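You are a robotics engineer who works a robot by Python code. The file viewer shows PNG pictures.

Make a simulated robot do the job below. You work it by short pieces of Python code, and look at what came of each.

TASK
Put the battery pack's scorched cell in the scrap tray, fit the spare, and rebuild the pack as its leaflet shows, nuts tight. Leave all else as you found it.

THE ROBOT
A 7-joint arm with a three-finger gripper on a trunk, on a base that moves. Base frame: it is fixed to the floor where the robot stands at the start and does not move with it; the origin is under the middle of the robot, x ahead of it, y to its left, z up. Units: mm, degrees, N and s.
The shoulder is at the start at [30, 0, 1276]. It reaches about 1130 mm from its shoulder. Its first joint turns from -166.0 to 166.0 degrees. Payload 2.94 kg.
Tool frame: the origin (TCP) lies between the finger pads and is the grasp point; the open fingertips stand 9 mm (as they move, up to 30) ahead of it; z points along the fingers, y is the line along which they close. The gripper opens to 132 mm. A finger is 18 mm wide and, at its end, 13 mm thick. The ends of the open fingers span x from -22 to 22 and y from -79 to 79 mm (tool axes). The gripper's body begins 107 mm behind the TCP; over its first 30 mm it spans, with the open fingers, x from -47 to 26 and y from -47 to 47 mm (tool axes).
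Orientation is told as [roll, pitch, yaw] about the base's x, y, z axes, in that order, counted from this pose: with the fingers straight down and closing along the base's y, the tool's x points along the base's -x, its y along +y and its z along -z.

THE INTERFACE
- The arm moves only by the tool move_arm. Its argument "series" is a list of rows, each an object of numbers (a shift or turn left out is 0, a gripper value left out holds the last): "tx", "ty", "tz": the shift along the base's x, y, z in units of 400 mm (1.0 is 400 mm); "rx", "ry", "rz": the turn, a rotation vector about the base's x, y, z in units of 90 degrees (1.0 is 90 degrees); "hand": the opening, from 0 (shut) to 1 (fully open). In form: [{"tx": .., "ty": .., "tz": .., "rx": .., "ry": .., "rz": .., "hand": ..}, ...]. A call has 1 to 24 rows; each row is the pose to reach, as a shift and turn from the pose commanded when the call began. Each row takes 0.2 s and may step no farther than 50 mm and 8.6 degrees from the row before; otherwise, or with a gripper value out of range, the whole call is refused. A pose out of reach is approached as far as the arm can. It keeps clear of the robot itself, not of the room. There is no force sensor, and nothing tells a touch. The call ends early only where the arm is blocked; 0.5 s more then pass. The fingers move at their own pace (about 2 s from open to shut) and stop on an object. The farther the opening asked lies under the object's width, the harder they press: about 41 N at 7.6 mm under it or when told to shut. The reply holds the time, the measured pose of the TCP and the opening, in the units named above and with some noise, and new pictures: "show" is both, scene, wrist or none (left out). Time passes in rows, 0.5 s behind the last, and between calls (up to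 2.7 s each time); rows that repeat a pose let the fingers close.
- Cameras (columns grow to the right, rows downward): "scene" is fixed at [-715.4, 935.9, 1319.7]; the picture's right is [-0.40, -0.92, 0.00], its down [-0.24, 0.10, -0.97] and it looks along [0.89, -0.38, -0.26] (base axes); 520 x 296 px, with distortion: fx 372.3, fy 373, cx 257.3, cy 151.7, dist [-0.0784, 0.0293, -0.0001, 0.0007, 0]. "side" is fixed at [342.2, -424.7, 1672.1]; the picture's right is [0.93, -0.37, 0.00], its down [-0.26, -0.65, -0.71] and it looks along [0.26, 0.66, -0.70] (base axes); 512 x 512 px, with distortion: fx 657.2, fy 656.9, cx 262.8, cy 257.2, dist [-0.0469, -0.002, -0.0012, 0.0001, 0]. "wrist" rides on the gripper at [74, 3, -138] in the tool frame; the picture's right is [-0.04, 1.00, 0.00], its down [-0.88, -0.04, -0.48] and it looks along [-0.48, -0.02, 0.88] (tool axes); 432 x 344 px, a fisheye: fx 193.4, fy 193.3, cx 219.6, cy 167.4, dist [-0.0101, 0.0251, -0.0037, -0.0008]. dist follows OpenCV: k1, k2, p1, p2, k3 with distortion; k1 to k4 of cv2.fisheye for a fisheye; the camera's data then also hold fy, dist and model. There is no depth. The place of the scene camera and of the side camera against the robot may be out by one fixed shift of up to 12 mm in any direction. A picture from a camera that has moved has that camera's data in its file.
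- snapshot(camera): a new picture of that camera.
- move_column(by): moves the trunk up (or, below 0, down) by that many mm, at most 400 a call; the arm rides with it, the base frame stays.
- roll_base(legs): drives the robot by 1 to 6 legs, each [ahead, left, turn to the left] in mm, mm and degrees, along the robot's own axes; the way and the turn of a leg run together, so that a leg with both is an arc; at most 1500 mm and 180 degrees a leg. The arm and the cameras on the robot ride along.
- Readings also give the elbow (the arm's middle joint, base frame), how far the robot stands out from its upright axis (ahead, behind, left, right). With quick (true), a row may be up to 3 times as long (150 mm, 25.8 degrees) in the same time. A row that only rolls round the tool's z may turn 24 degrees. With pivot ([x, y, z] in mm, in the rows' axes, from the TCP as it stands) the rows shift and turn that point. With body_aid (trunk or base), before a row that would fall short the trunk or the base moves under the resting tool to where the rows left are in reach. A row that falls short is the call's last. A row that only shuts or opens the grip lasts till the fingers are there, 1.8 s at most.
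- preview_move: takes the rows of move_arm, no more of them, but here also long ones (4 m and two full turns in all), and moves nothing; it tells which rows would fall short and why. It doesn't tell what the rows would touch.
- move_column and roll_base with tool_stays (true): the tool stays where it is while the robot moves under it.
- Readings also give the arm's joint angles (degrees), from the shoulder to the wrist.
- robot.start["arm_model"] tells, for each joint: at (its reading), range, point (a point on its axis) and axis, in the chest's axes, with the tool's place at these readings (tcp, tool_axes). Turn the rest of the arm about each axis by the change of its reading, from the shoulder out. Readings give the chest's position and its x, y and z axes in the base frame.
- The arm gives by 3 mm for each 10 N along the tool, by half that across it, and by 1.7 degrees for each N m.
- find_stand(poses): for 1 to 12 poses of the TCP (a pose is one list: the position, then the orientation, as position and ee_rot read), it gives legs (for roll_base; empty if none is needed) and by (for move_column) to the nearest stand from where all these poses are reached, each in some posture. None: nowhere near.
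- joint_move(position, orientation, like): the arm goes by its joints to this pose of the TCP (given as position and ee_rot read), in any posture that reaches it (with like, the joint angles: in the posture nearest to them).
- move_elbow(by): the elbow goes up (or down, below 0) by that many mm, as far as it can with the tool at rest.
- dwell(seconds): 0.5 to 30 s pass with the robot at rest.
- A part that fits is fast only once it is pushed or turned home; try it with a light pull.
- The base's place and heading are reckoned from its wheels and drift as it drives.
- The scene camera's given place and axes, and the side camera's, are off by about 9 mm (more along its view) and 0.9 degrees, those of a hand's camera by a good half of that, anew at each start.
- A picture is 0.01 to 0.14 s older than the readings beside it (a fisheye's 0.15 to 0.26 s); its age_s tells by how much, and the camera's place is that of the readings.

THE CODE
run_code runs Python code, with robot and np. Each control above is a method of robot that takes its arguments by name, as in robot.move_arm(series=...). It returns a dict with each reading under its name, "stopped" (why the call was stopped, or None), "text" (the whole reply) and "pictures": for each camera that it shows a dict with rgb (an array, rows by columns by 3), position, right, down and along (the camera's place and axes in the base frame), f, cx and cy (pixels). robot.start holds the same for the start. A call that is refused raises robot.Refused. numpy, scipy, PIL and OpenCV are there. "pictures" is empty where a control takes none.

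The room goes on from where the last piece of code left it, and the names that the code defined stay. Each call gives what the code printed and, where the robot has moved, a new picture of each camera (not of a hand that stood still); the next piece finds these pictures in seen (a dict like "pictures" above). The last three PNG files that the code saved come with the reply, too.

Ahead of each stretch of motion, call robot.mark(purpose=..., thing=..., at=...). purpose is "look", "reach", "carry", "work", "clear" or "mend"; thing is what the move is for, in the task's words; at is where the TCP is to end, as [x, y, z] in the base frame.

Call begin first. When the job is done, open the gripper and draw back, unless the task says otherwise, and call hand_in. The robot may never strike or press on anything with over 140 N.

Request:
begin()

```text
The code runs in /workdir/runs/start0.
time_s: 0.0
position: [291.3, -269.1, 1043.1]
ee_rot: [-0.1, 0.1, 0.0]
width: 132.1
joint angles: [46.0, -2.8, 36.5, 119.4, 0.1, 26.9, -46.1]
elbow: [132.7, -105.1, 1664.5]
trunk travel left (down, up): [-340.0, 200.0]
robot x, y, heading: [-1.0, -2.5, -0.1]
stands out: [357.0, 289.0, 270.0, 357.0]
chest position: [3.5, -0.9, 1274.2]
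chest axes: [[1.0, 0.0, -0.0023], [0.0, 1.0, 0.0009], [0.0023, -0.0009, 1.0]]
at 0 s; pictures: scene, wrist, side
```

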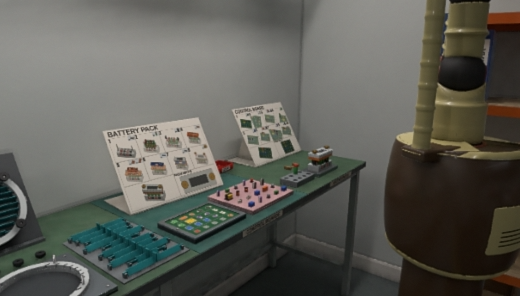

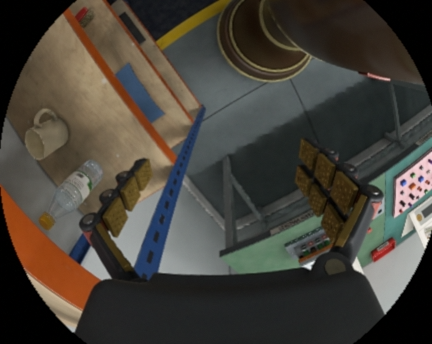

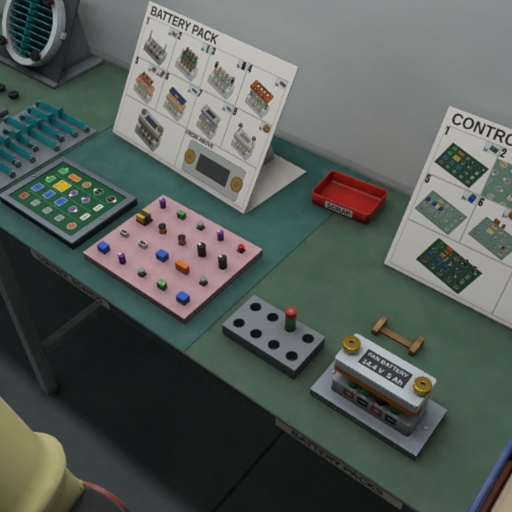

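```python
import cv2, json
from PIL import Image
S=robot.start
for k,v in S.items():
    if k not in('pictures',): print(k, v if k!='text' else v[:300])
for k,p in S['pictures'].items():
    print(k,{a:(b if a!='rgb' else b.shape) for a,b in p.items()})
def crop(img,box,s,name):
    im=Image.fromarray(img).crop(box); im=im.resize((int(im.width*s),int(im.height*s)),Image.BICUBIC); im.save(name)
P=S['pictures']
crop(P['side']['rgb'],(100,0,310,220),5,'a.png')
crop(P['side']['rgb'],(210,280,460,470),5,'b.png')
crop(P['scene']['rgb'],(90,100,350,240),5,'c.png')
```

```text
stopped None
text time_s: 0.0
position: [291.3, -269.1, 1043.1]
ee_rot: [-0.1, 0.1, 0.0]
width: 132.1
joint angles: [46.0, -2.8, 36.5, 119.4, 0.1, 26.9, -46.1]
elbow: [132.7, -105.1, 1664.5]
trunk travel left (down, up): [-340.0, 200.0]
robot x, y, heading: [-1.0, -2.5, -0.1]
stands out: [357.0, 289.0, 270.0, 357.0]

time_s 0.0
position [291.3, -269.1, 1043.1]
ee_rot [-0.1, 0.1, 0.0]
width 132.1
joint angles [46.0, -2.8, 36.5, 119.4, 0.1, 26.9, -46.1]
elbow [132.7, -105.1, 1664.5]
trunk travel left (down, up) [-340.0, 200.0]
robot x, y, heading [-1.0, -2.5, -0.1]
stands out [357.0, 289.0, 270.0, 357.0]
chest position [3.5, -0.9, 1274.2]
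chest axes [[1.0, 0.0, -0.0023], [0.0, 1.0, 0.0009], [0.0023, -0.0009, 1.0]]
arm_model {'at': [46.02, -2.8, 36.51, 119.37, 0.11, 26.85, -46.11], 'range': [[-164.0, 164.0], [-84.0, 118.0], [-26.0, 95.0], [2.0, 147.0], [-164.0, 164.0], [-115.0, 115.0], [-172.0, 172.0]], 'point': [[27.4, 1.0, -176.9], [27.0, 1.2, 1.1], [18.9, 9.3, 224.4], [128.7, -104.7, 387.7], [196.2, -174.5, 289.0], [285.1, -266.2, 39.0], [285.3, -266.3, -31.0]], 'axis': [[0.0023, -0.0009, -1.0], [0.7195, 0.6944, 0.001], [0.7195, 0.6944, 0.001], [0.7195, 0.6944, 0.001], [0.3165, -0.3266, -0.8906], [0.7207, 0.6933, 0.0019], [0.0037, -0.0012, -1.0]], 'slides': [False, False, False, False, False, False, False], 'tcp': [286.0, -266.5, -229.0], 'tool_axes': [[-1.0, 0.0, -0.0037], [0.0, 1.0, -0.0012], [0.0037, -0.0012, -1.0]]}
scene {'position': array([-715.4,  935.9, 1319.7]), 'right': array([-0.3979, -0.9174,  0.    ]), 'down': array([-0.2366,  0.1026, -0.9662]), 'along': array([ 0.8864, -0.3844, -0.2579]), 'f': 372.3, 'cx': 257.3, 'cy': 151.7, 'fy': 373.0, 'dist': array([-0.0784,  0.0293, -0.0001,  0.0007,  0.    ]), 'model': 'radial', 'age_s': 0.086, 'rgb': (296, 520, 3)}
wrist {'position': array([ 217.2, -265.4, 1180.2]), 'right': array([ 4.300e-02,  9.991e-01, -9.000e-04]), 'down': array([ 0.8793, -0.0375,  0.4749]), 'along': array([ 0.4745, -0.0213, -0.88  ]), 'f': 193.4, 'cx': 219.6, 'cy': 167.4, 'fy': 193.3, 'dist': array([-0.0101,  0.0251, -0.0037, -0.0008]), 'model': 'fisheye', 'age_s': 0.189, 'rgb': (344, 432, 3)}
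side {'position': array([ 342.2, -424.7, 1672.1]), 'right': array([ 0.9298, -0.3681,  0.    ]), 'down': array([-0.2577, -0.6508, -0.7142]), 'along': array([ 0.2629,  0.664 , -0.7   ]), 'f': 657.2, 'cx': 262.8, 'cy': 257.2, 'fy': 656.9, 'dist': array([-0.0469, -0.002 , -0.0012,  0.0001,  0.    ]), 'model': 'radial', 'age_s': 0.075, 'rgb': (512, 512, 3)}
at 0 s; pictures: a.png, b.png, c.png
```

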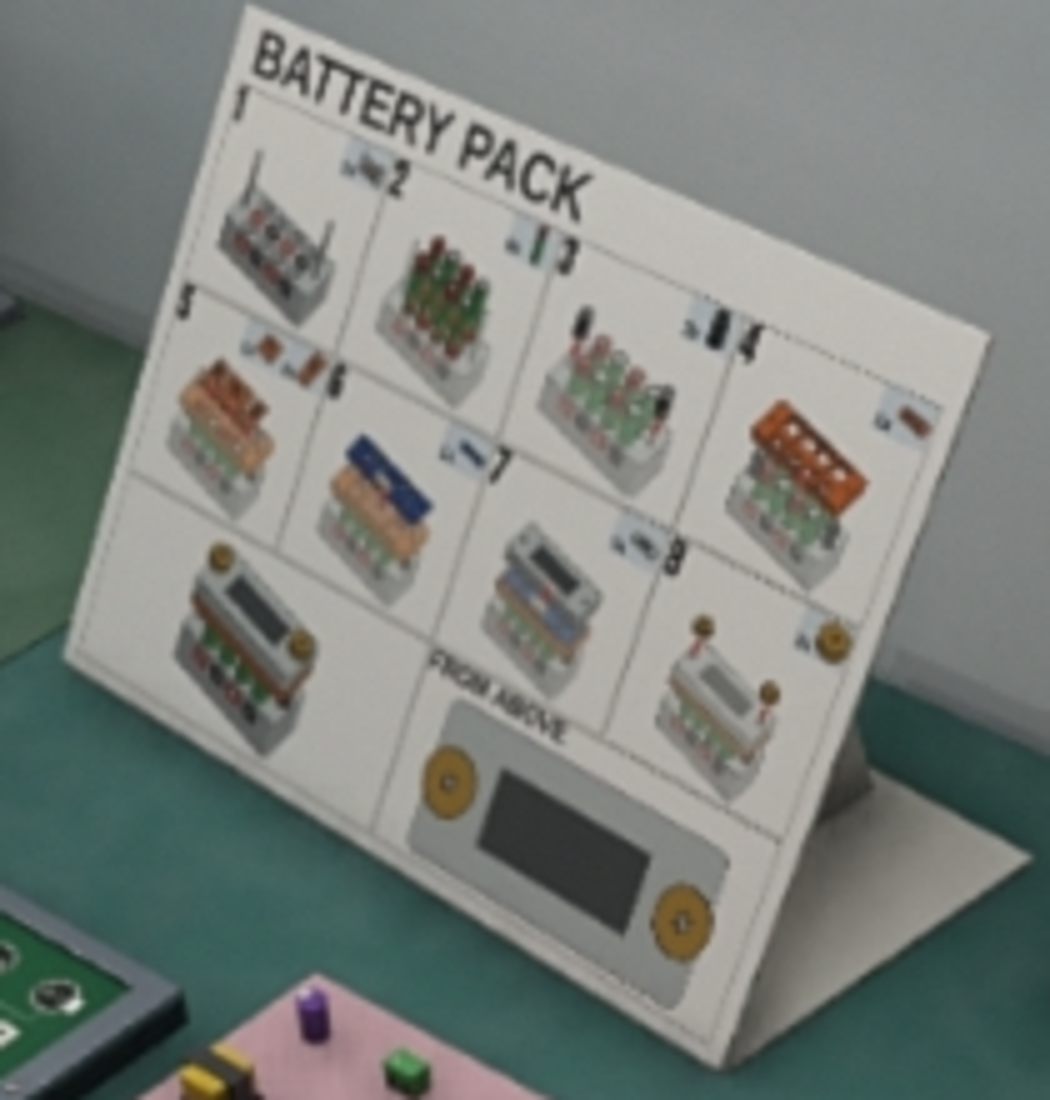

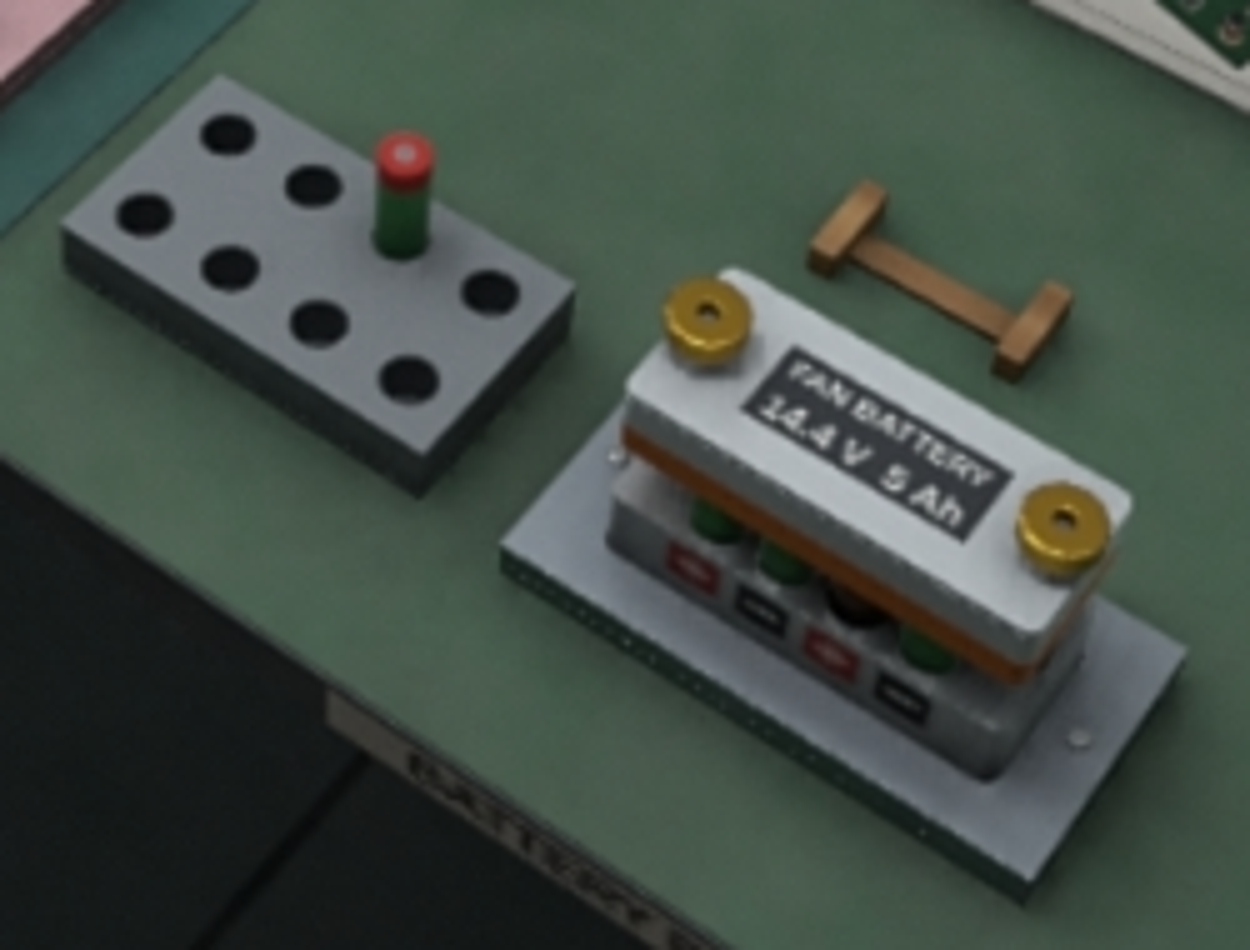

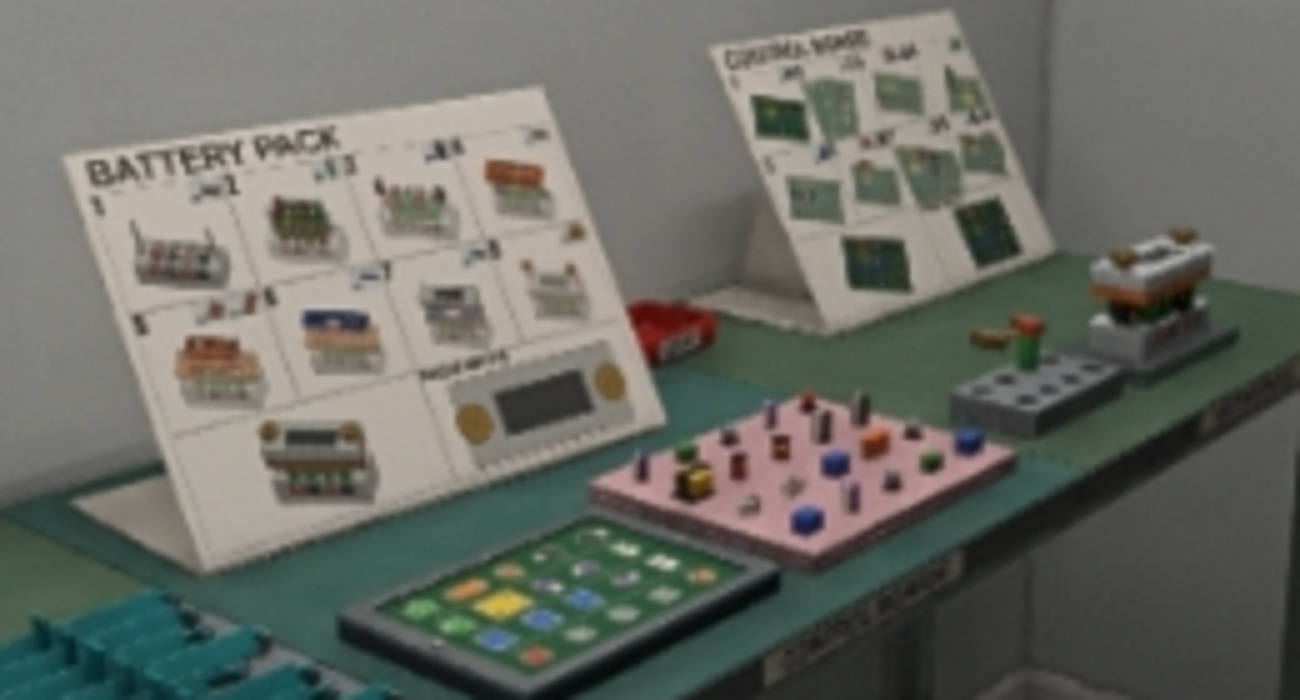

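```python
def avg(cam,n=8):
    ims=[]
    for i in range(n):
        r=robot.snapshot(camera=cam); p=r['pictures'][cam]; ims.append(p['rgb'].astype(np.float32))
    p=dict(p); p['f32']=np.mean(ims,0); p['rgb']=np.clip(p['f32'],0,255).astype(np.uint8); return p
side0=avg('side',12); scene0=avg('scene',8)
print(robot.snapshot(camera='side')['time_s'])
def crop(img,box,s,name,gain=1.0,gamma=1.0):
    a=np.clip(((img.astype(np.float32)/255)**gamma)*gain,0,1)
    x0,y0,x1,y1=box
    a=cv2.resize(a[y0:y1,x0:x1],None,fx=s,fy=s,interpolation=cv2.INTER_LANCZOS4)
    Image.fromarray((np.clip(a,0,1)*255).astype(np.uint8)).save(name)
# rectify leaflet
src=np.float32([[100+247/5,5/5],[100+990/5,335/5],[100+725/5,1068/5],[100+63/5,657/5]])-0.5
dst=np.float32([[0,0],[1400,0],[1400,1100],[0,1100]])
H=cv2.getPerspectiveTransform(src,dst)
im=cv2.warpPerspective(side0['f32'],H,(1400,1100),flags=cv2.INTER_LANCZOS4)
Image.fromarray(np.clip(im*1.25,0,255).astype(np.uint8)).save('a.png')
crop(side0['f32'],(300,305,455,465),8,'b.png',1.1,0.8)
crop(side0['f32'],(0,0,512,512),2.5,'c.png',1.1,0.8)
```

```text
Traceback (most recent call last):
  File "code2", line 8, in <module>
    print(robot.snapshot(camera='side')['time_s'])
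          ~~~~~~~~~~~~~~~~~~~~~~~~~~~~~^^^^^^^^^^
KeyError: 'time_s'
at 0 s; pictures: none, as the robot has not moved
```

```python
def crop(img,box,s,name,gain=1.0,gamma=1.0):
    a=np.clip(((np.clip(img.astype(np.float32),0,255)/255)**gamma)*gain,0,1)
    x0,y0,x1,y1=box
    a=cv2.resize(a[y0:y1,x0:x1],None,fx=s,fy=s,interpolation=cv2.INTER_LANCZOS4)
    Image.fromarray((np.clip(a,0,1)*255).astype(np.uint8)).save(name)
src=np.float32([[100+247/5,5/5],[100+990/5,335/5],[100+725/5,1068/5],[100+63/5,657/5]])-0.5
dst=np.float32([[0,0],[1400,0],[1400,1100],[0,1100]])
H=cv2.getPerspectiveTransform(src,dst)
im=cv2.warpPerspective(side0['f32'],H,(1400,1100),flags=cv2.INTER_LANCZOS4)
Image.fromarray(np.clip(im*1.25,0,255).astype(np.uint8)).save('a.png')
crop(side0['f32'],(300,305,455,465),8,'b.png',1.1,0.8)
crop(side0['f32'],(0,0,512,512),2.5,'c.png',1.1,0.8)
```

```text
at 0 s; pictures: a.png, b.png, c.png
```

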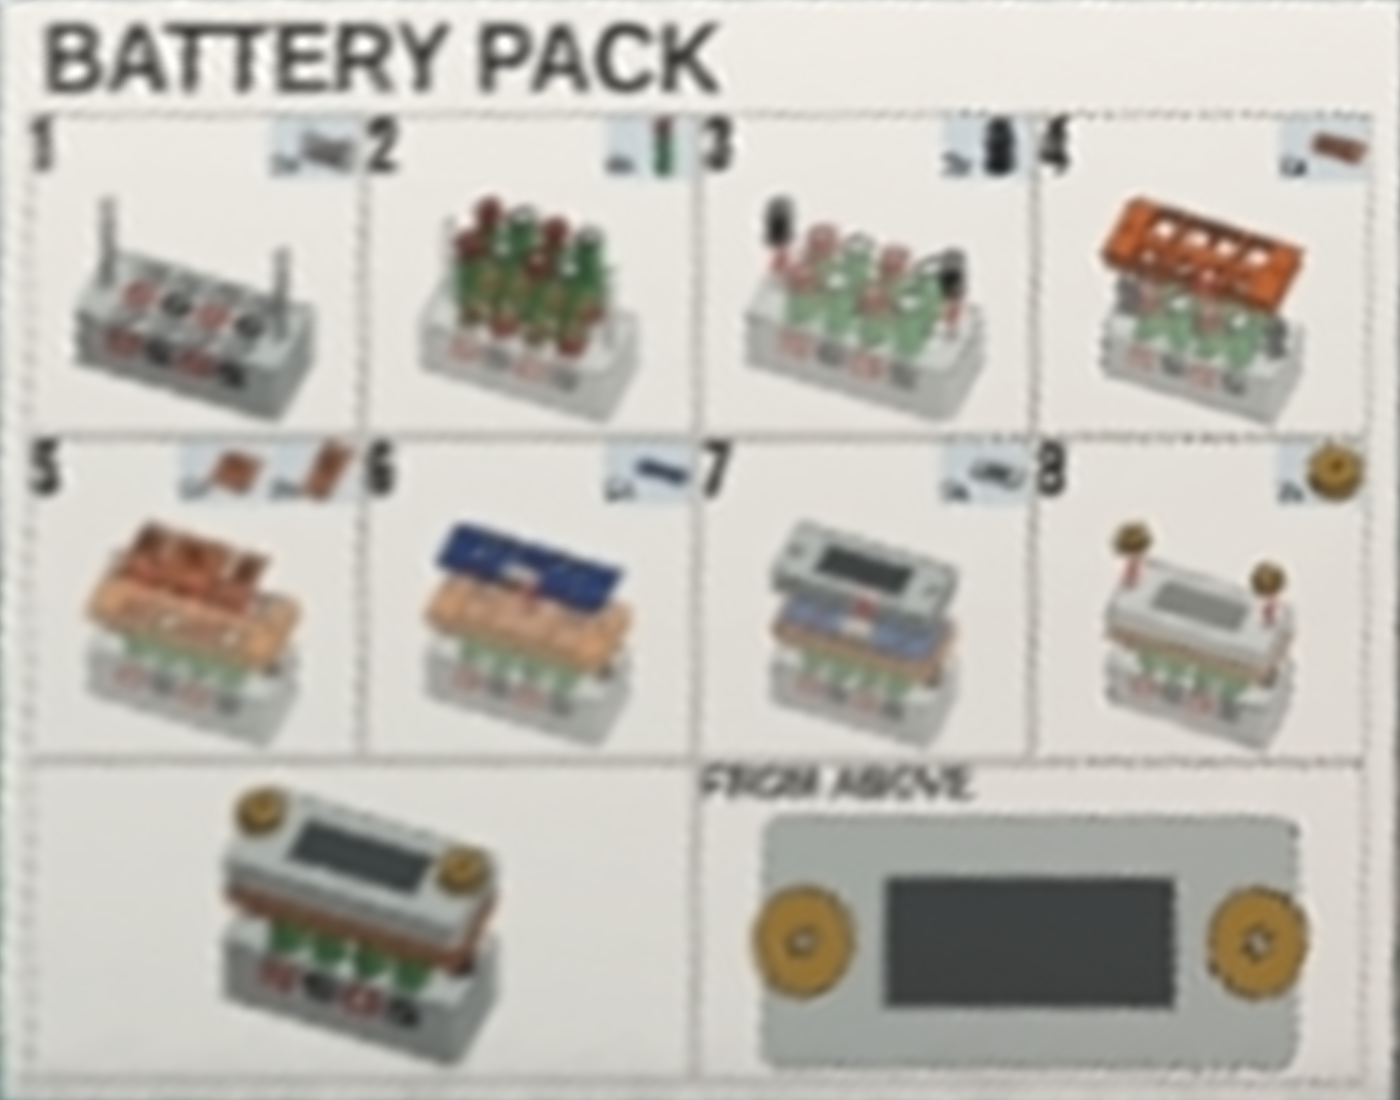

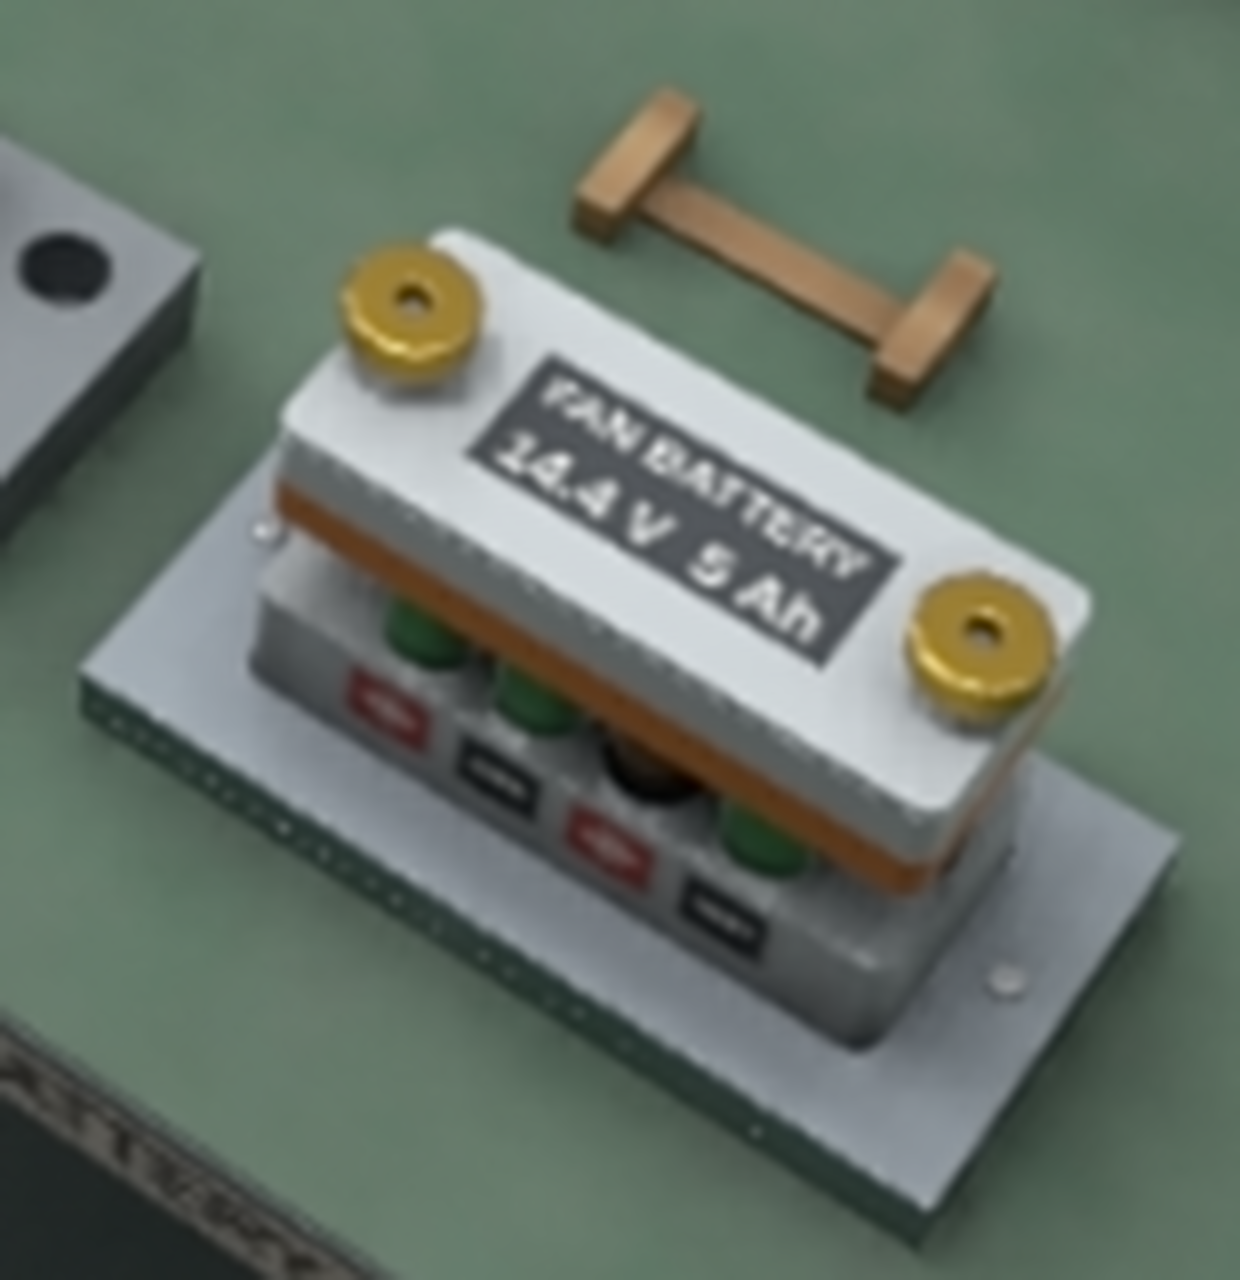

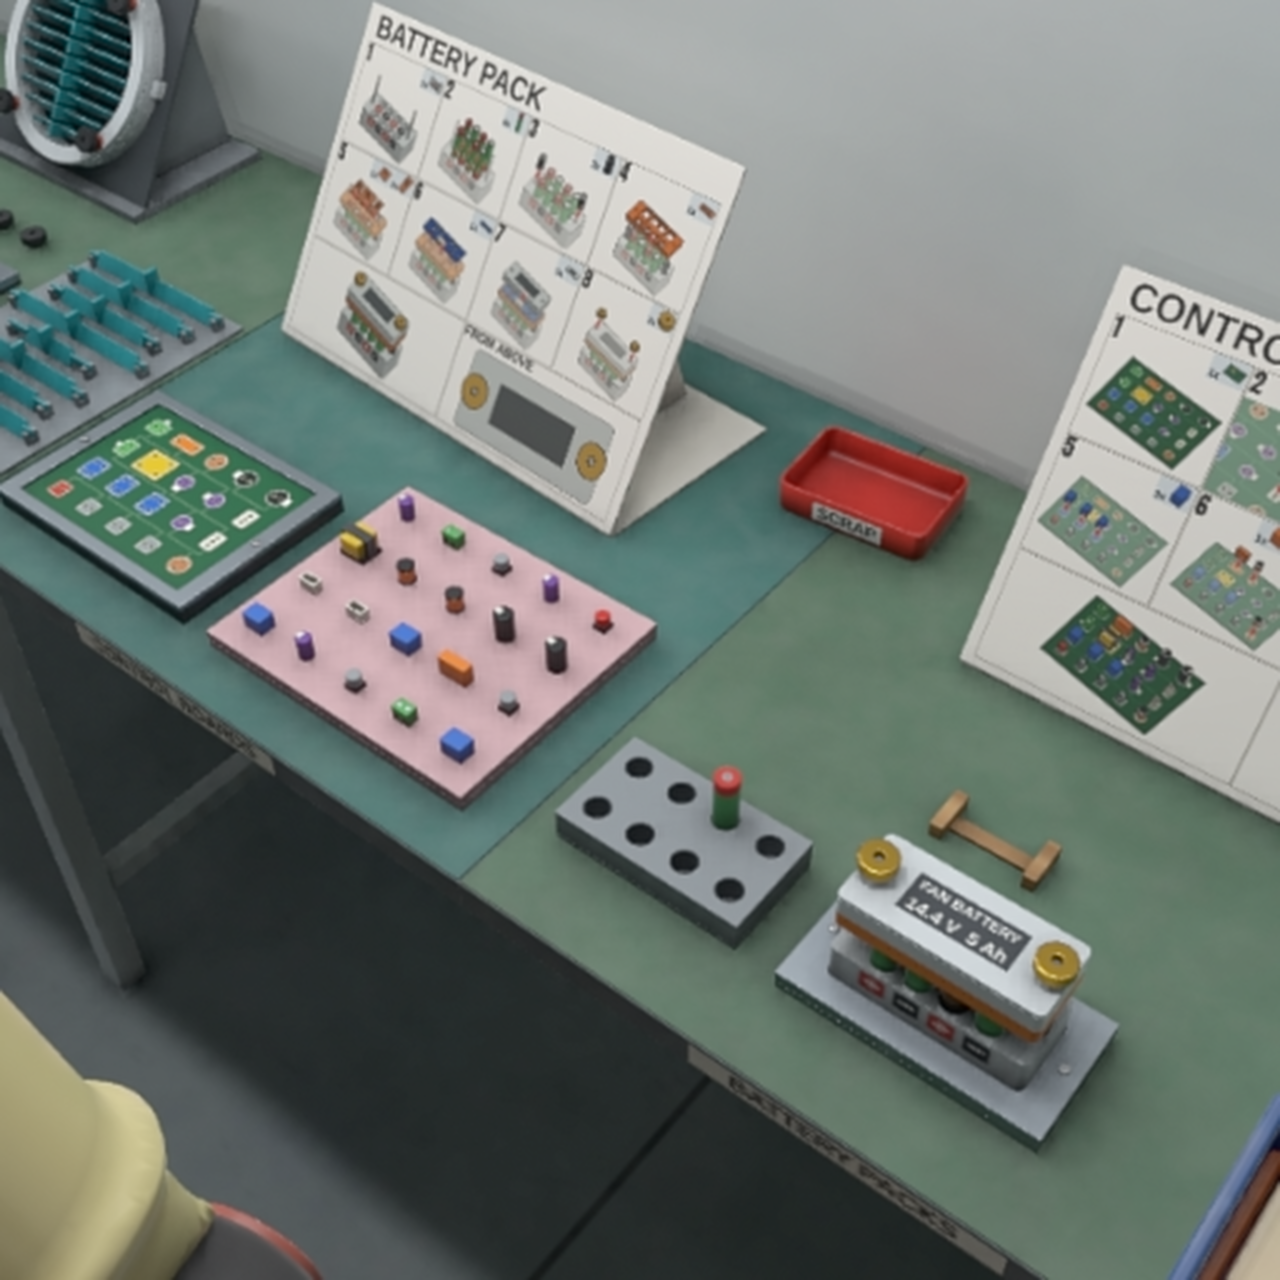

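```python
from scipy.spatial.transform import Rotation as Rot
np.set_printoptions(precision=2,suppress=True,linewidth=160)
def Kd(p): return np.array([[p['f'],0,p['cx']],[0,p['fy'],p['cy']],[0,0,1.]]),np.array(p['dist'],float)
def Rc(p):
    R=np.array([p['right'],p['down'],p['along']],float).T
    u,s,v=np.linalg.svd(R); return u@v
def ray(p,uv):
    K,D=Kd(p); uv=np.array(uv,float).reshape(-1,1,2)
    if p['model']=='fisheye': n=cv2.fisheye.undistortPoints(uv,K,D)
    else: n=cv2.undistortPoints(uv,K,D)
    n=n.reshape(-1,2); d=np.c_[n,np.ones(len(n))]@Rc(p).T
    d/=np.linalg.norm(d,axis=1)[:,None]
    return d[0] if len(d)==1 else d
def proj(p,X):
    K,D=Kd(p); X=np.array(X,float).reshape(-1,3); c=(X-p['position'])@Rc(p)
    if p['model']=='fisheye':
        r=np.hypot(c[:,0],c[:,1]); th=np.arctan2(r,c[:,2]); td=th*(1+D[0]*th**2+D[1]*th**4+D[2]*th**6+D[3]*th**8)
        s=td/np.maximum(r,1e-9); uv=np.c_[K[0,0]*c[:,0]*s+K[0,2],K[1,1]*c[:,1]*s+K[1,2]]
    else: uv=cv2.projectPoints(c,np.zeros(3),np.zeros(3),K,D)[0].reshape(-1,2)
    return uv[0] if len(uv)==1 else uv
def onz(p,uv,z):
    d=np.atleast_2d(ray(p,uv)); t=(z-p['position'][2])/d[:,2]; X=p['position']+d*t[:,None]
    return X[0] if len(X)==1 else X
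def tri(obs):
    A=np.zeros((3,3));b=np.zeros(3)
    for p,uv in obs:
        d=ray(p,uv);M=np.eye(3)-np.outer(d,d);A+=M;b+=M@p['position']
    X=np.linalg.solve(A,b)
    return X,[round(float(np.linalg.norm(proj(p,X)-uv)),2) for p,uv in obs]
def c2(box,s): return lambda u,v:(box[0]+(u+.5)/s-.5,box[1]+(v+.5)/s-.5)
sb=c2((210,280),5); sc=c2((90,100),5); sa=c2((100,0),5); sf=c2((0,0),2.5)
for n,a,b in [('nutL',sb(708,312),sc(1123,252)),('nutR',sb(1063,518),sc(1184,234)),('spare',sb(405,152),sc(1028,319)),
  ('leafTL',sa(247,5),sc(63,155)),('leafTR',sa(990,335),sc(542,87)),('leafBR',sa(725,1068),sc(665,423)),('leafBL',sa(63,657),sc(200,573)),
  ('ctlTL',sf(1123,266),sc(710,47)),('ctlBL',sf(962,657),sc(828,335)),('rackFL',sb(62,222),sc(1033,408)),('rackBL',sb(220,75),sc(952,388)),('pinkFL',sf(208,632),sc(818,555)),('pinkFR',sf(462,797),sc(1016,452))]:
    print(n,*tri([(side0,a),(scene0,b)]))
wr0=avg('wrist',6)
crop(wr0['f32'],(200,130,432,344),5,'a.png',1.1,0.8)
crop(scene0['f32'],(0,0,520,296),2.5,'b.png',1.1,0.8)
crop(wr0['f32'],(0,0,432,344),3,'c.png',1.1,0.8)
```

```text
nutL [670.61  70.29 907.88] [11.6, 3.76]
nutR [728.52 -30.3  902.88] [14.48, 4.23]
spare [627.78 189.08 870.94] [9.97, 3.71]
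leafTL [ 620.36  937.2  1078.71] [6.38, 3.86]
leafTR [ 797.67  558.37 1073.67] [9.3, 3.95]
leafBR [666.7  502.7  810.34] [8.07, 3.91]
leafBL [485.86 882.8  817.13] [5.52, 3.81]
ctlTL [ 980.6   345.39 1070.7 ] [10.88, 3.71]
ctlBL [856.7  278.64 806.08] [10.27, 3.96]
rackFL [527.5  238.12 828.27] [8.72, 3.57]
rackBL [597.87 276.27 830.19] [9.33, 3.85]
pinkFL [346.14 501.2  820.8 ] [7.36, 4.1]
pinkFR [475.17 282.37 815.77] [8.77, 3.83]
at 0 s; pictures: a.png, b.png, c.png
```

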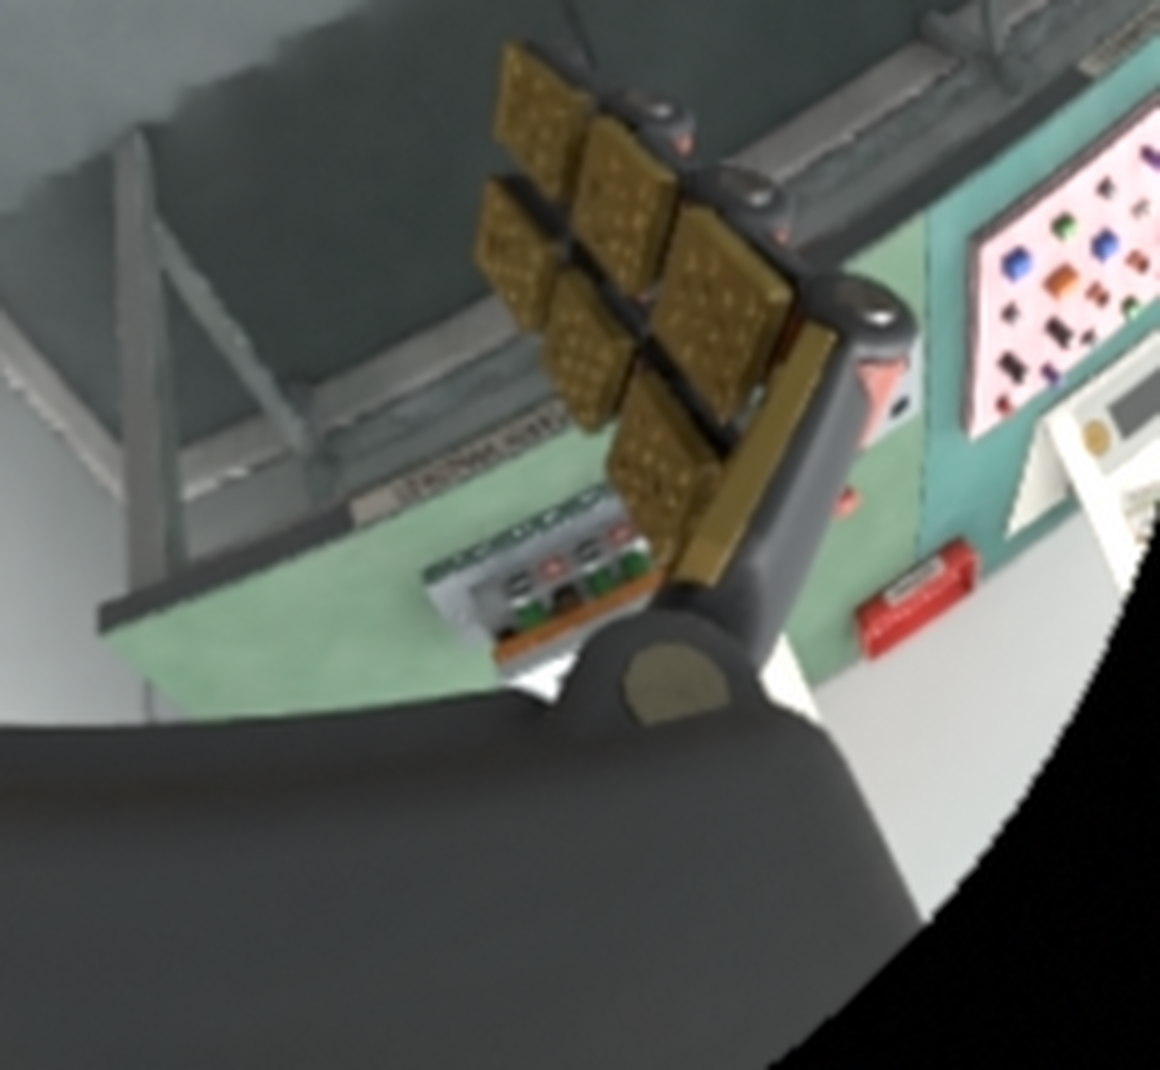

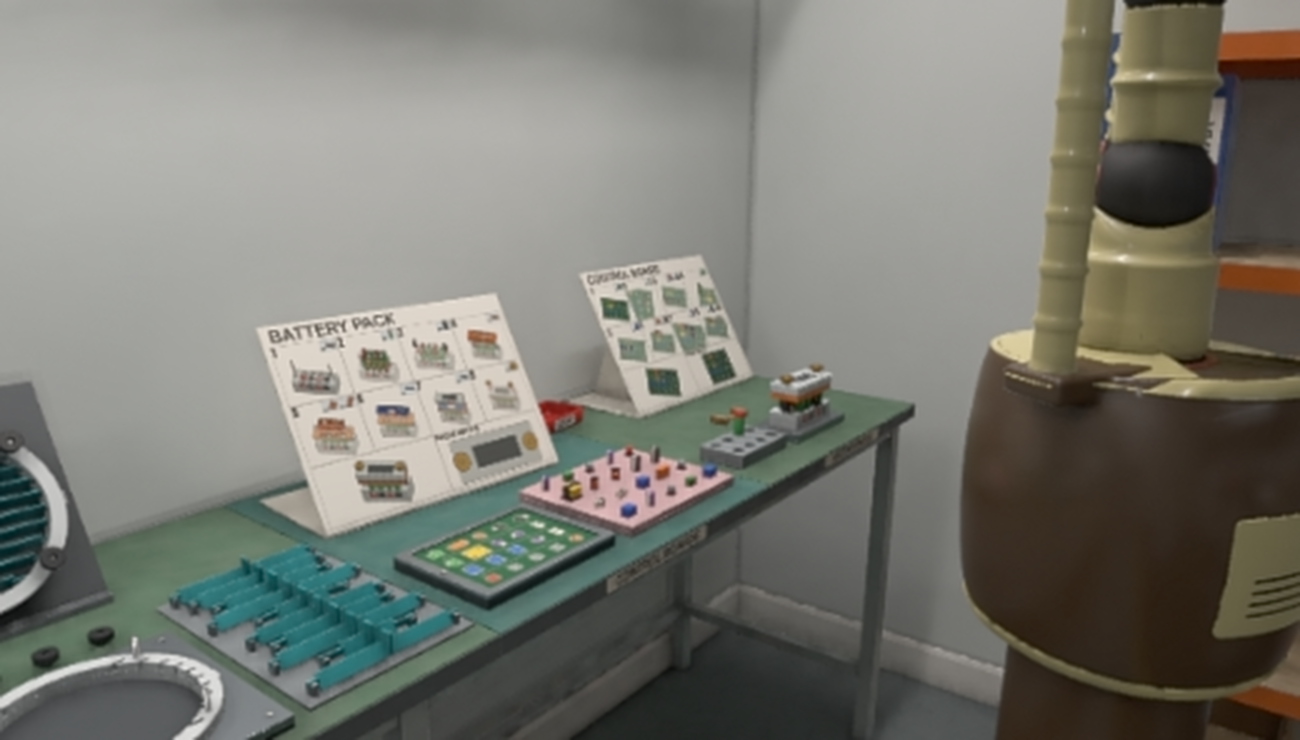

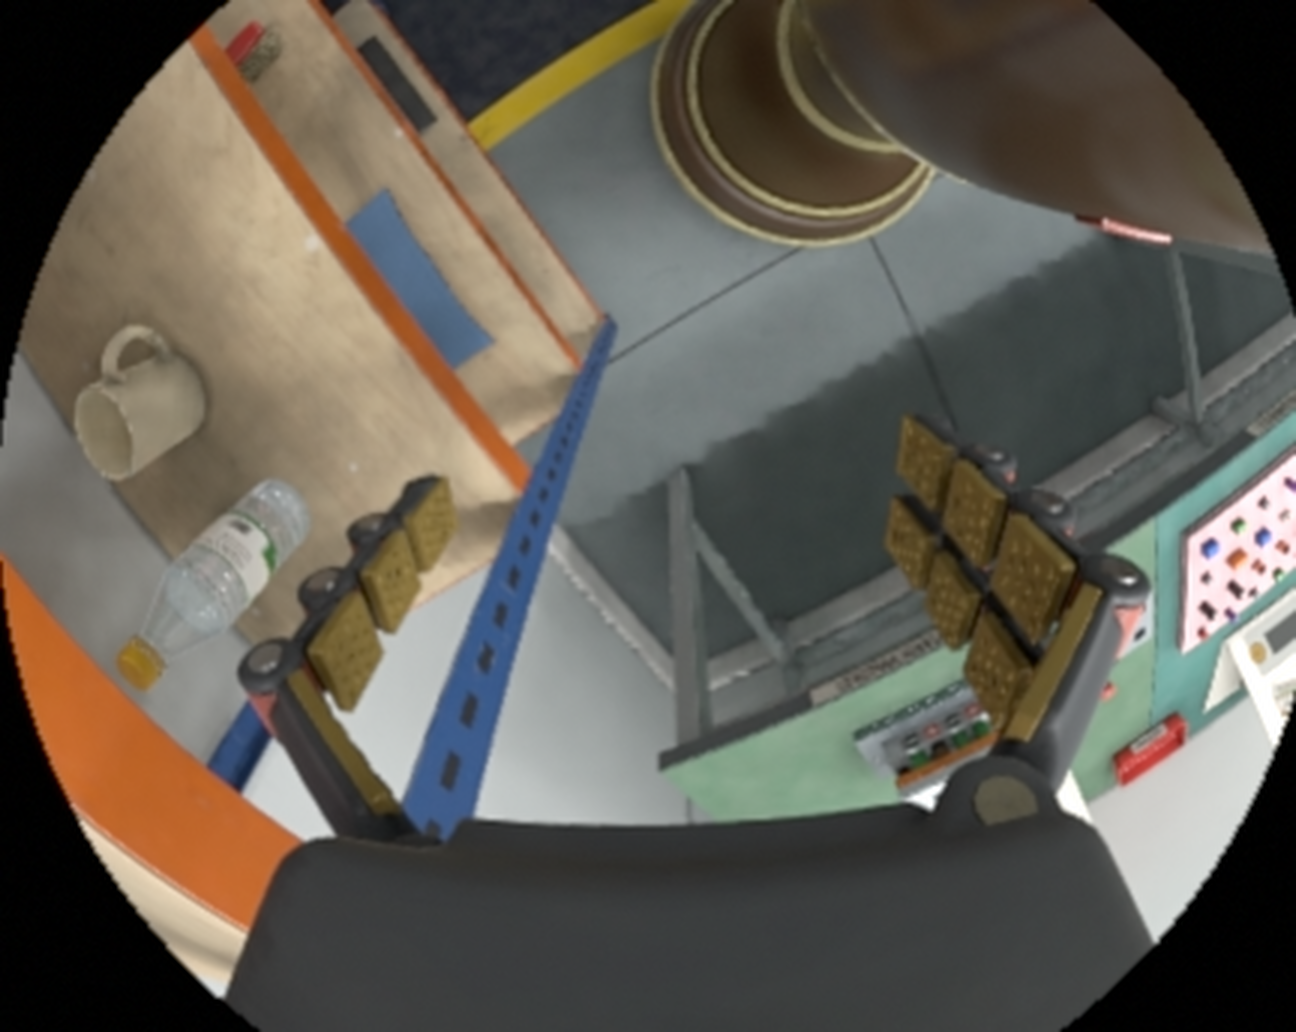

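```python
sw=c2((0,0),3); sw5=c2((200,130),5)
print('upright foot',onz(wr0,sw(610,320),0))
for uv in [(605,325),(530,490),(480,600),(405,800),(615,325),(555,530),(475,800)]:
    d=ray(wr0,sw(*uv)); print(uv,d, np.degrees(np.arctan2(d[1],d[0])))
print('shelf edges dirs')
for uv in [(200,35),(370,280),(520,485)]:
    print(onz(wr0,sw(*uv),900),onz(wr0,sw(*uv),800))
for z in (1400,1500):print('side blue',onz(side0,sf(1170,1280),z),onz(side0,sf(1280,1098),z))
print('bench corner',onz(wr0,sw(662,768),805),onz(scene0,sf(912,405),805))
print('bench edge',onz(side0,sf(0,562),805),onz(side0,sf(462,875),805),onz(side0,sf(1000,1258),805))
for n,a,b in [('pinkFR',sf(462,797),sw5(975,238)),('pinkBR',sf(655,627),sw5(968,430)),('plateFR',sb(1028,880),sw5(425,585)),('blue',sf(457,740),sw5(1017,264)),('spare',sb(405,152),sw5(845,503))]:
    print(n,*tri([(side0,a),(wr0,b)]))
print(robot.find_stand(poses=[[700,20,900,0,0,30],[700,20,900,0,0,120],[700,20,900,0,0,-60],[830,420,860,0,0,30],[800,100,810,0,0,30],[800,-150,810,0,0,30]]))
```

```text
upright foot [ 424.86 -377.07    0.  ]
(605, 325) [ 0.18 -0.1  -0.98] -29.40844271750439
(530, 490) [ 0.43 -0.24 -0.87] -29.1553939863448
(480, 600) [ 0.58 -0.33 -0.75] -29.773520195460968
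(405, 800) [ 0.77 -0.44 -0.46] -29.783406305239975
(615, 325) [ 0.18 -0.08 -0.98] -25.02108965080002
(555, 530) [ 0.5  -0.2  -0.84] -22.05060098323288
(475, 800) [ 0.8  -0.33 -0.5 ] -22.68769645621246
shelf edges dirs
[  63.61 -513.33  900.  ] [   8.8  -601.81  800.  ]
[ 232.   -414.97  900.  ] [ 237.28 -468.35  800.  ]
[ 353.6 -348.6  900. ] [ 402.28 -378.3   800.  ]
side blue [ 468.56 -343.64 1400.  ] [ 507.54 -321.67 1400.  ]
side blue [ 422.12 -373.43 1500.  ] [ 446.78 -359.53 1500.  ]
bench corner [ 743.68 -286.06  805.  ] [ 670.83 -237.51  805.  ]
bench edge [212.48 678.38 805.  ] [467.3  242.45 805.  ] [ 665.01 -120.16  805.  ]
pinkFR [494.1  323.69 779.94] [2.78, 1.33]
pinkBR [682.24 429.03 785.95] [2.48, 1.09]
plateFR [721.84 -71.1  804.25] [3.84, 1.58]
blue [502.74 355.45 803.59] [3.15, 1.5]
spare [648.92 213.64 852.85] [3.66, 1.7]
{'stopped': None, 'text': 'legs: [[225.0, 75.0, 0.0]]\nby: 0.0', 'legs': [[225.0, 75.0, 0.0]], 'by': 0.0, 'pictures': {}}
at 0 s; pictures: scene, wrist, side
```

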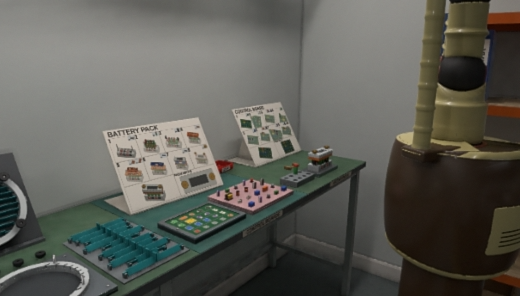

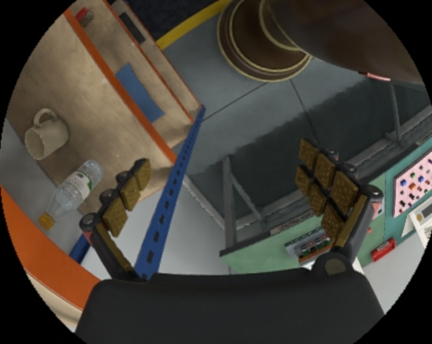

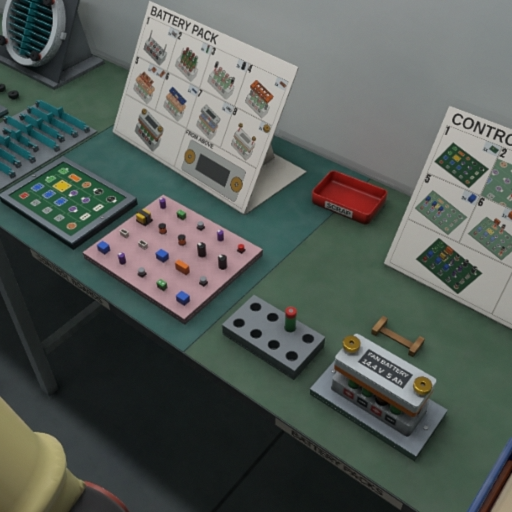

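```python
R0=np.diag([-1.,1,-1])
def Rtool(rpy): return Rot.from_euler('xyz',rpy,degrees=True).as_matrix()@R0
def rpy_of(R): return Rot.from_matrix(R@R0.T).as_euler('xyz',degrees=True)
def info(r):
    print('t',r.get('time_s'),'pos',r.get('position'),'rot',r.get('ee_rot'),'w',r.get('width'),'J',r.get('joint angles'),'stop',r.get('stopped'))
robot.mark(purpose='reach',thing='battery pack',at=[456,-154,1043])
r=robot.roll_base(legs=[[168,110,0]])
print(r['text'])
last=r
```

```text
time_s: 2.3
position: [457.0, -156.3, 1042.9]
ee_rot: [0.0, 0.2, 0.1]
width: 132.1
joint angles: [45.9, -2.7, 36.5, 119.3, 0.0, 27.0, -46.0]
elbow: [298.7, 4.8, 1664.6]
trunk travel left (down, up): [-340.0, 200.0]
robot x, y, heading: [161.3, 113.1, 0.2]
stands out: [358.0, 300.0, 270.0, 357.0]
chest position: [168.4, 110.5, 1275.3]
chest axes: [[1.0, 0.0012, -0.0029], [-0.0012, 1.0, 0.0007], [0.0029, -0.0007, 1.0]]
at 2 s; pictures: scene, wrist, side
```

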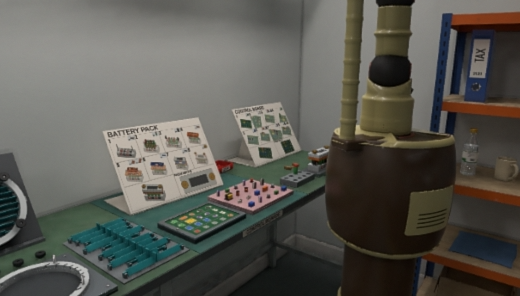

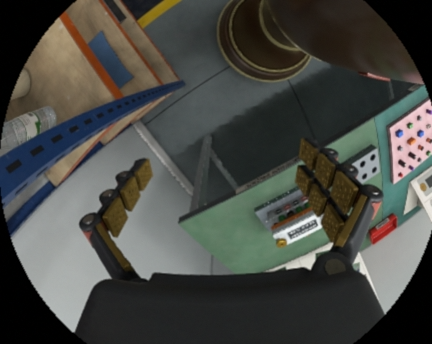

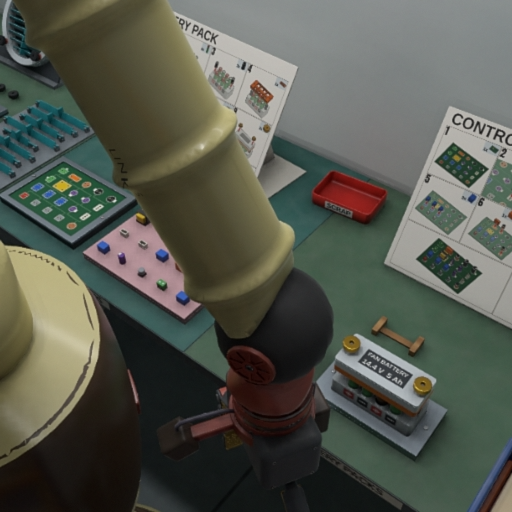

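```python
views={}
wr1=avg('wrist',4); 
def pose_of(r): return np.array(r['position'],float),Rtool(r['ee_rot'])
def keep(name,n=5,side=True):
    p=avg('wrist',n); v={'w':p,'cmdP':cmd['p'].copy(),'cmdR':cmd['R'].copy(),'r':{k:x for k,x in last.items() if k not in('pictures','text')}}
    if side: v['s']=avg('side',n)
    views[name]=v; return v
cmd={'p':np.array([457.0,-156.3,1042.9]),'R':Rtool([0,0.15,0.05]),'h':1.0}
keep('v1')
def plan(wps,step=40,astep=8,rollstep=22):
    # wps: list of dict(p=,rpy=|yaw=|dyaw=,w=,step=,n=)
    p=cmd['p'].copy();R=cmd['R'].copy();h=cmd['h'];out=[]
    for w in wps:
        p1=np.array(w.get('p',p),float)+np.array(w.get('d',[0,0,0]),float)
        if 'dyaw' in w: rv=np.array([0,0,np.radians(w['dyaw'])])
        else:
            R1=Rtool(w['rpy']) if 'rpy' in w else Rtool([0,0,w['yaw']]) if 'yaw' in w else w.get('R',R)
            rv=Rot.from_matrix(R1@R.T).as_rotvec()
        h1=w['w']/132 if 'w' in w else h
        dist=np.linalg.norm(p1-p);ang=np.degrees(np.linalg.norm(rv))
        a=w.get('astep',rollstep if (dist<1e-6 and 'dyaw' in w) else astep)
        n=max(int(np.ceil(dist/w.get('step',step)-1e-9)),int(np.ceil(ang/a-1e-9)),w.get('n',1))
        for i in range(1,n+1):
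            t=i/n
            out.append((p+(p1-p)*t,Rot.from_rotvec(rv*t).as_matrix()@R,h+(h1-h)*t if w.get('ramp') else h1))
        p,R,h=out[-1]
    return out
def rows_of(ps,p0,R0_):
    rows=[];prev=np.zeros(3)
    for p,R,h in ps:
        d=(p-p0)/400;rv=Rot.from_matrix(R@R0_.T).as_rotvec()
        a=np.linalg.norm(rv)
        if a>1e-9:
            c=[rv/a*(a+2*np.pi*k) for k in(-2,-1,0,1)]
            rv=min(c,key=lambda x:np.linalg.norm(x-prev))
        prev=rv;q=np.degrees(rv)/90
        rows.append(dict(tx=float(d[0]),ty=float(d[1]),tz=float(d[2]),rx=float(q[0]),ry=float(q[1]),rz=float(q[2]),hand=float(min(1,max(0,h)))))
    return rows
LOG=[]
def run(ps,quiet=False,**kw):
    global last
    for i in range(0,len(ps),24):
        ch=ps[i:i+24]
        r=robot.move_arm(series=rows_of(ch,cmd['p'],cmd['R']),**kw)
        last=r
        cmd['p'],cmd['R'],cmd['h']=ch[-1][0].copy(),ch[-1][1].copy(),ch[-1][2]
        LOG.append((cmd['p'].copy(),cmd['R'].copy(),cmd['h'],{k:x for k,x in r.items() if k!='pictures'}))
        if r['stopped']:
            print('STOPPED',r['text']); raise RuntimeError('stopped')
    if not quiet:
        P,R=pose_of(r)
        print('t',r['time_s'],'pos',P,'err',P-cmd['p'],'rot',r['ee_rot'],'rerr',np.degrees(Rot.from_matrix(R@cmd['R'].T).as_rotvec()),'w',r['width'],'J',r['joint angles'])
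    return r
def go(*wps,**kw): return run(plan(list(wps)),**kw)
def prev(*wps):
    ps=plan(list(wps)); print(robot.preview_move(series=rows_of(ps[:24],cmd['p'],cmd['R']))['text'])
robot.mark(purpose='reach',thing='nut',at=[650,-10,1000])
go(dict(p=[650,-10,1000],yaw=29,w=50))
v=keep('v2')
crop(v['w']['f32'],(0,0,432,344),3,'a.png',1.0,0.9)
crop(v['s']['f32'],(200,150,512,512),3,'b.png',1.0,0.9)
```

```text
t 4.9 pos [ 649.8   -7.5 1000.8] err [-0.2  2.5  0.8] rot [0.1, -0.1, 29.1] rerr [ 0.14 -0.04  0.1 ] w 49.9 J [14.8, 10.9, 36.3, 104.8, 0.3, 27.8, -44.1]
at 5 s; pictures: scene, wrist, side, a.png, b.png
```

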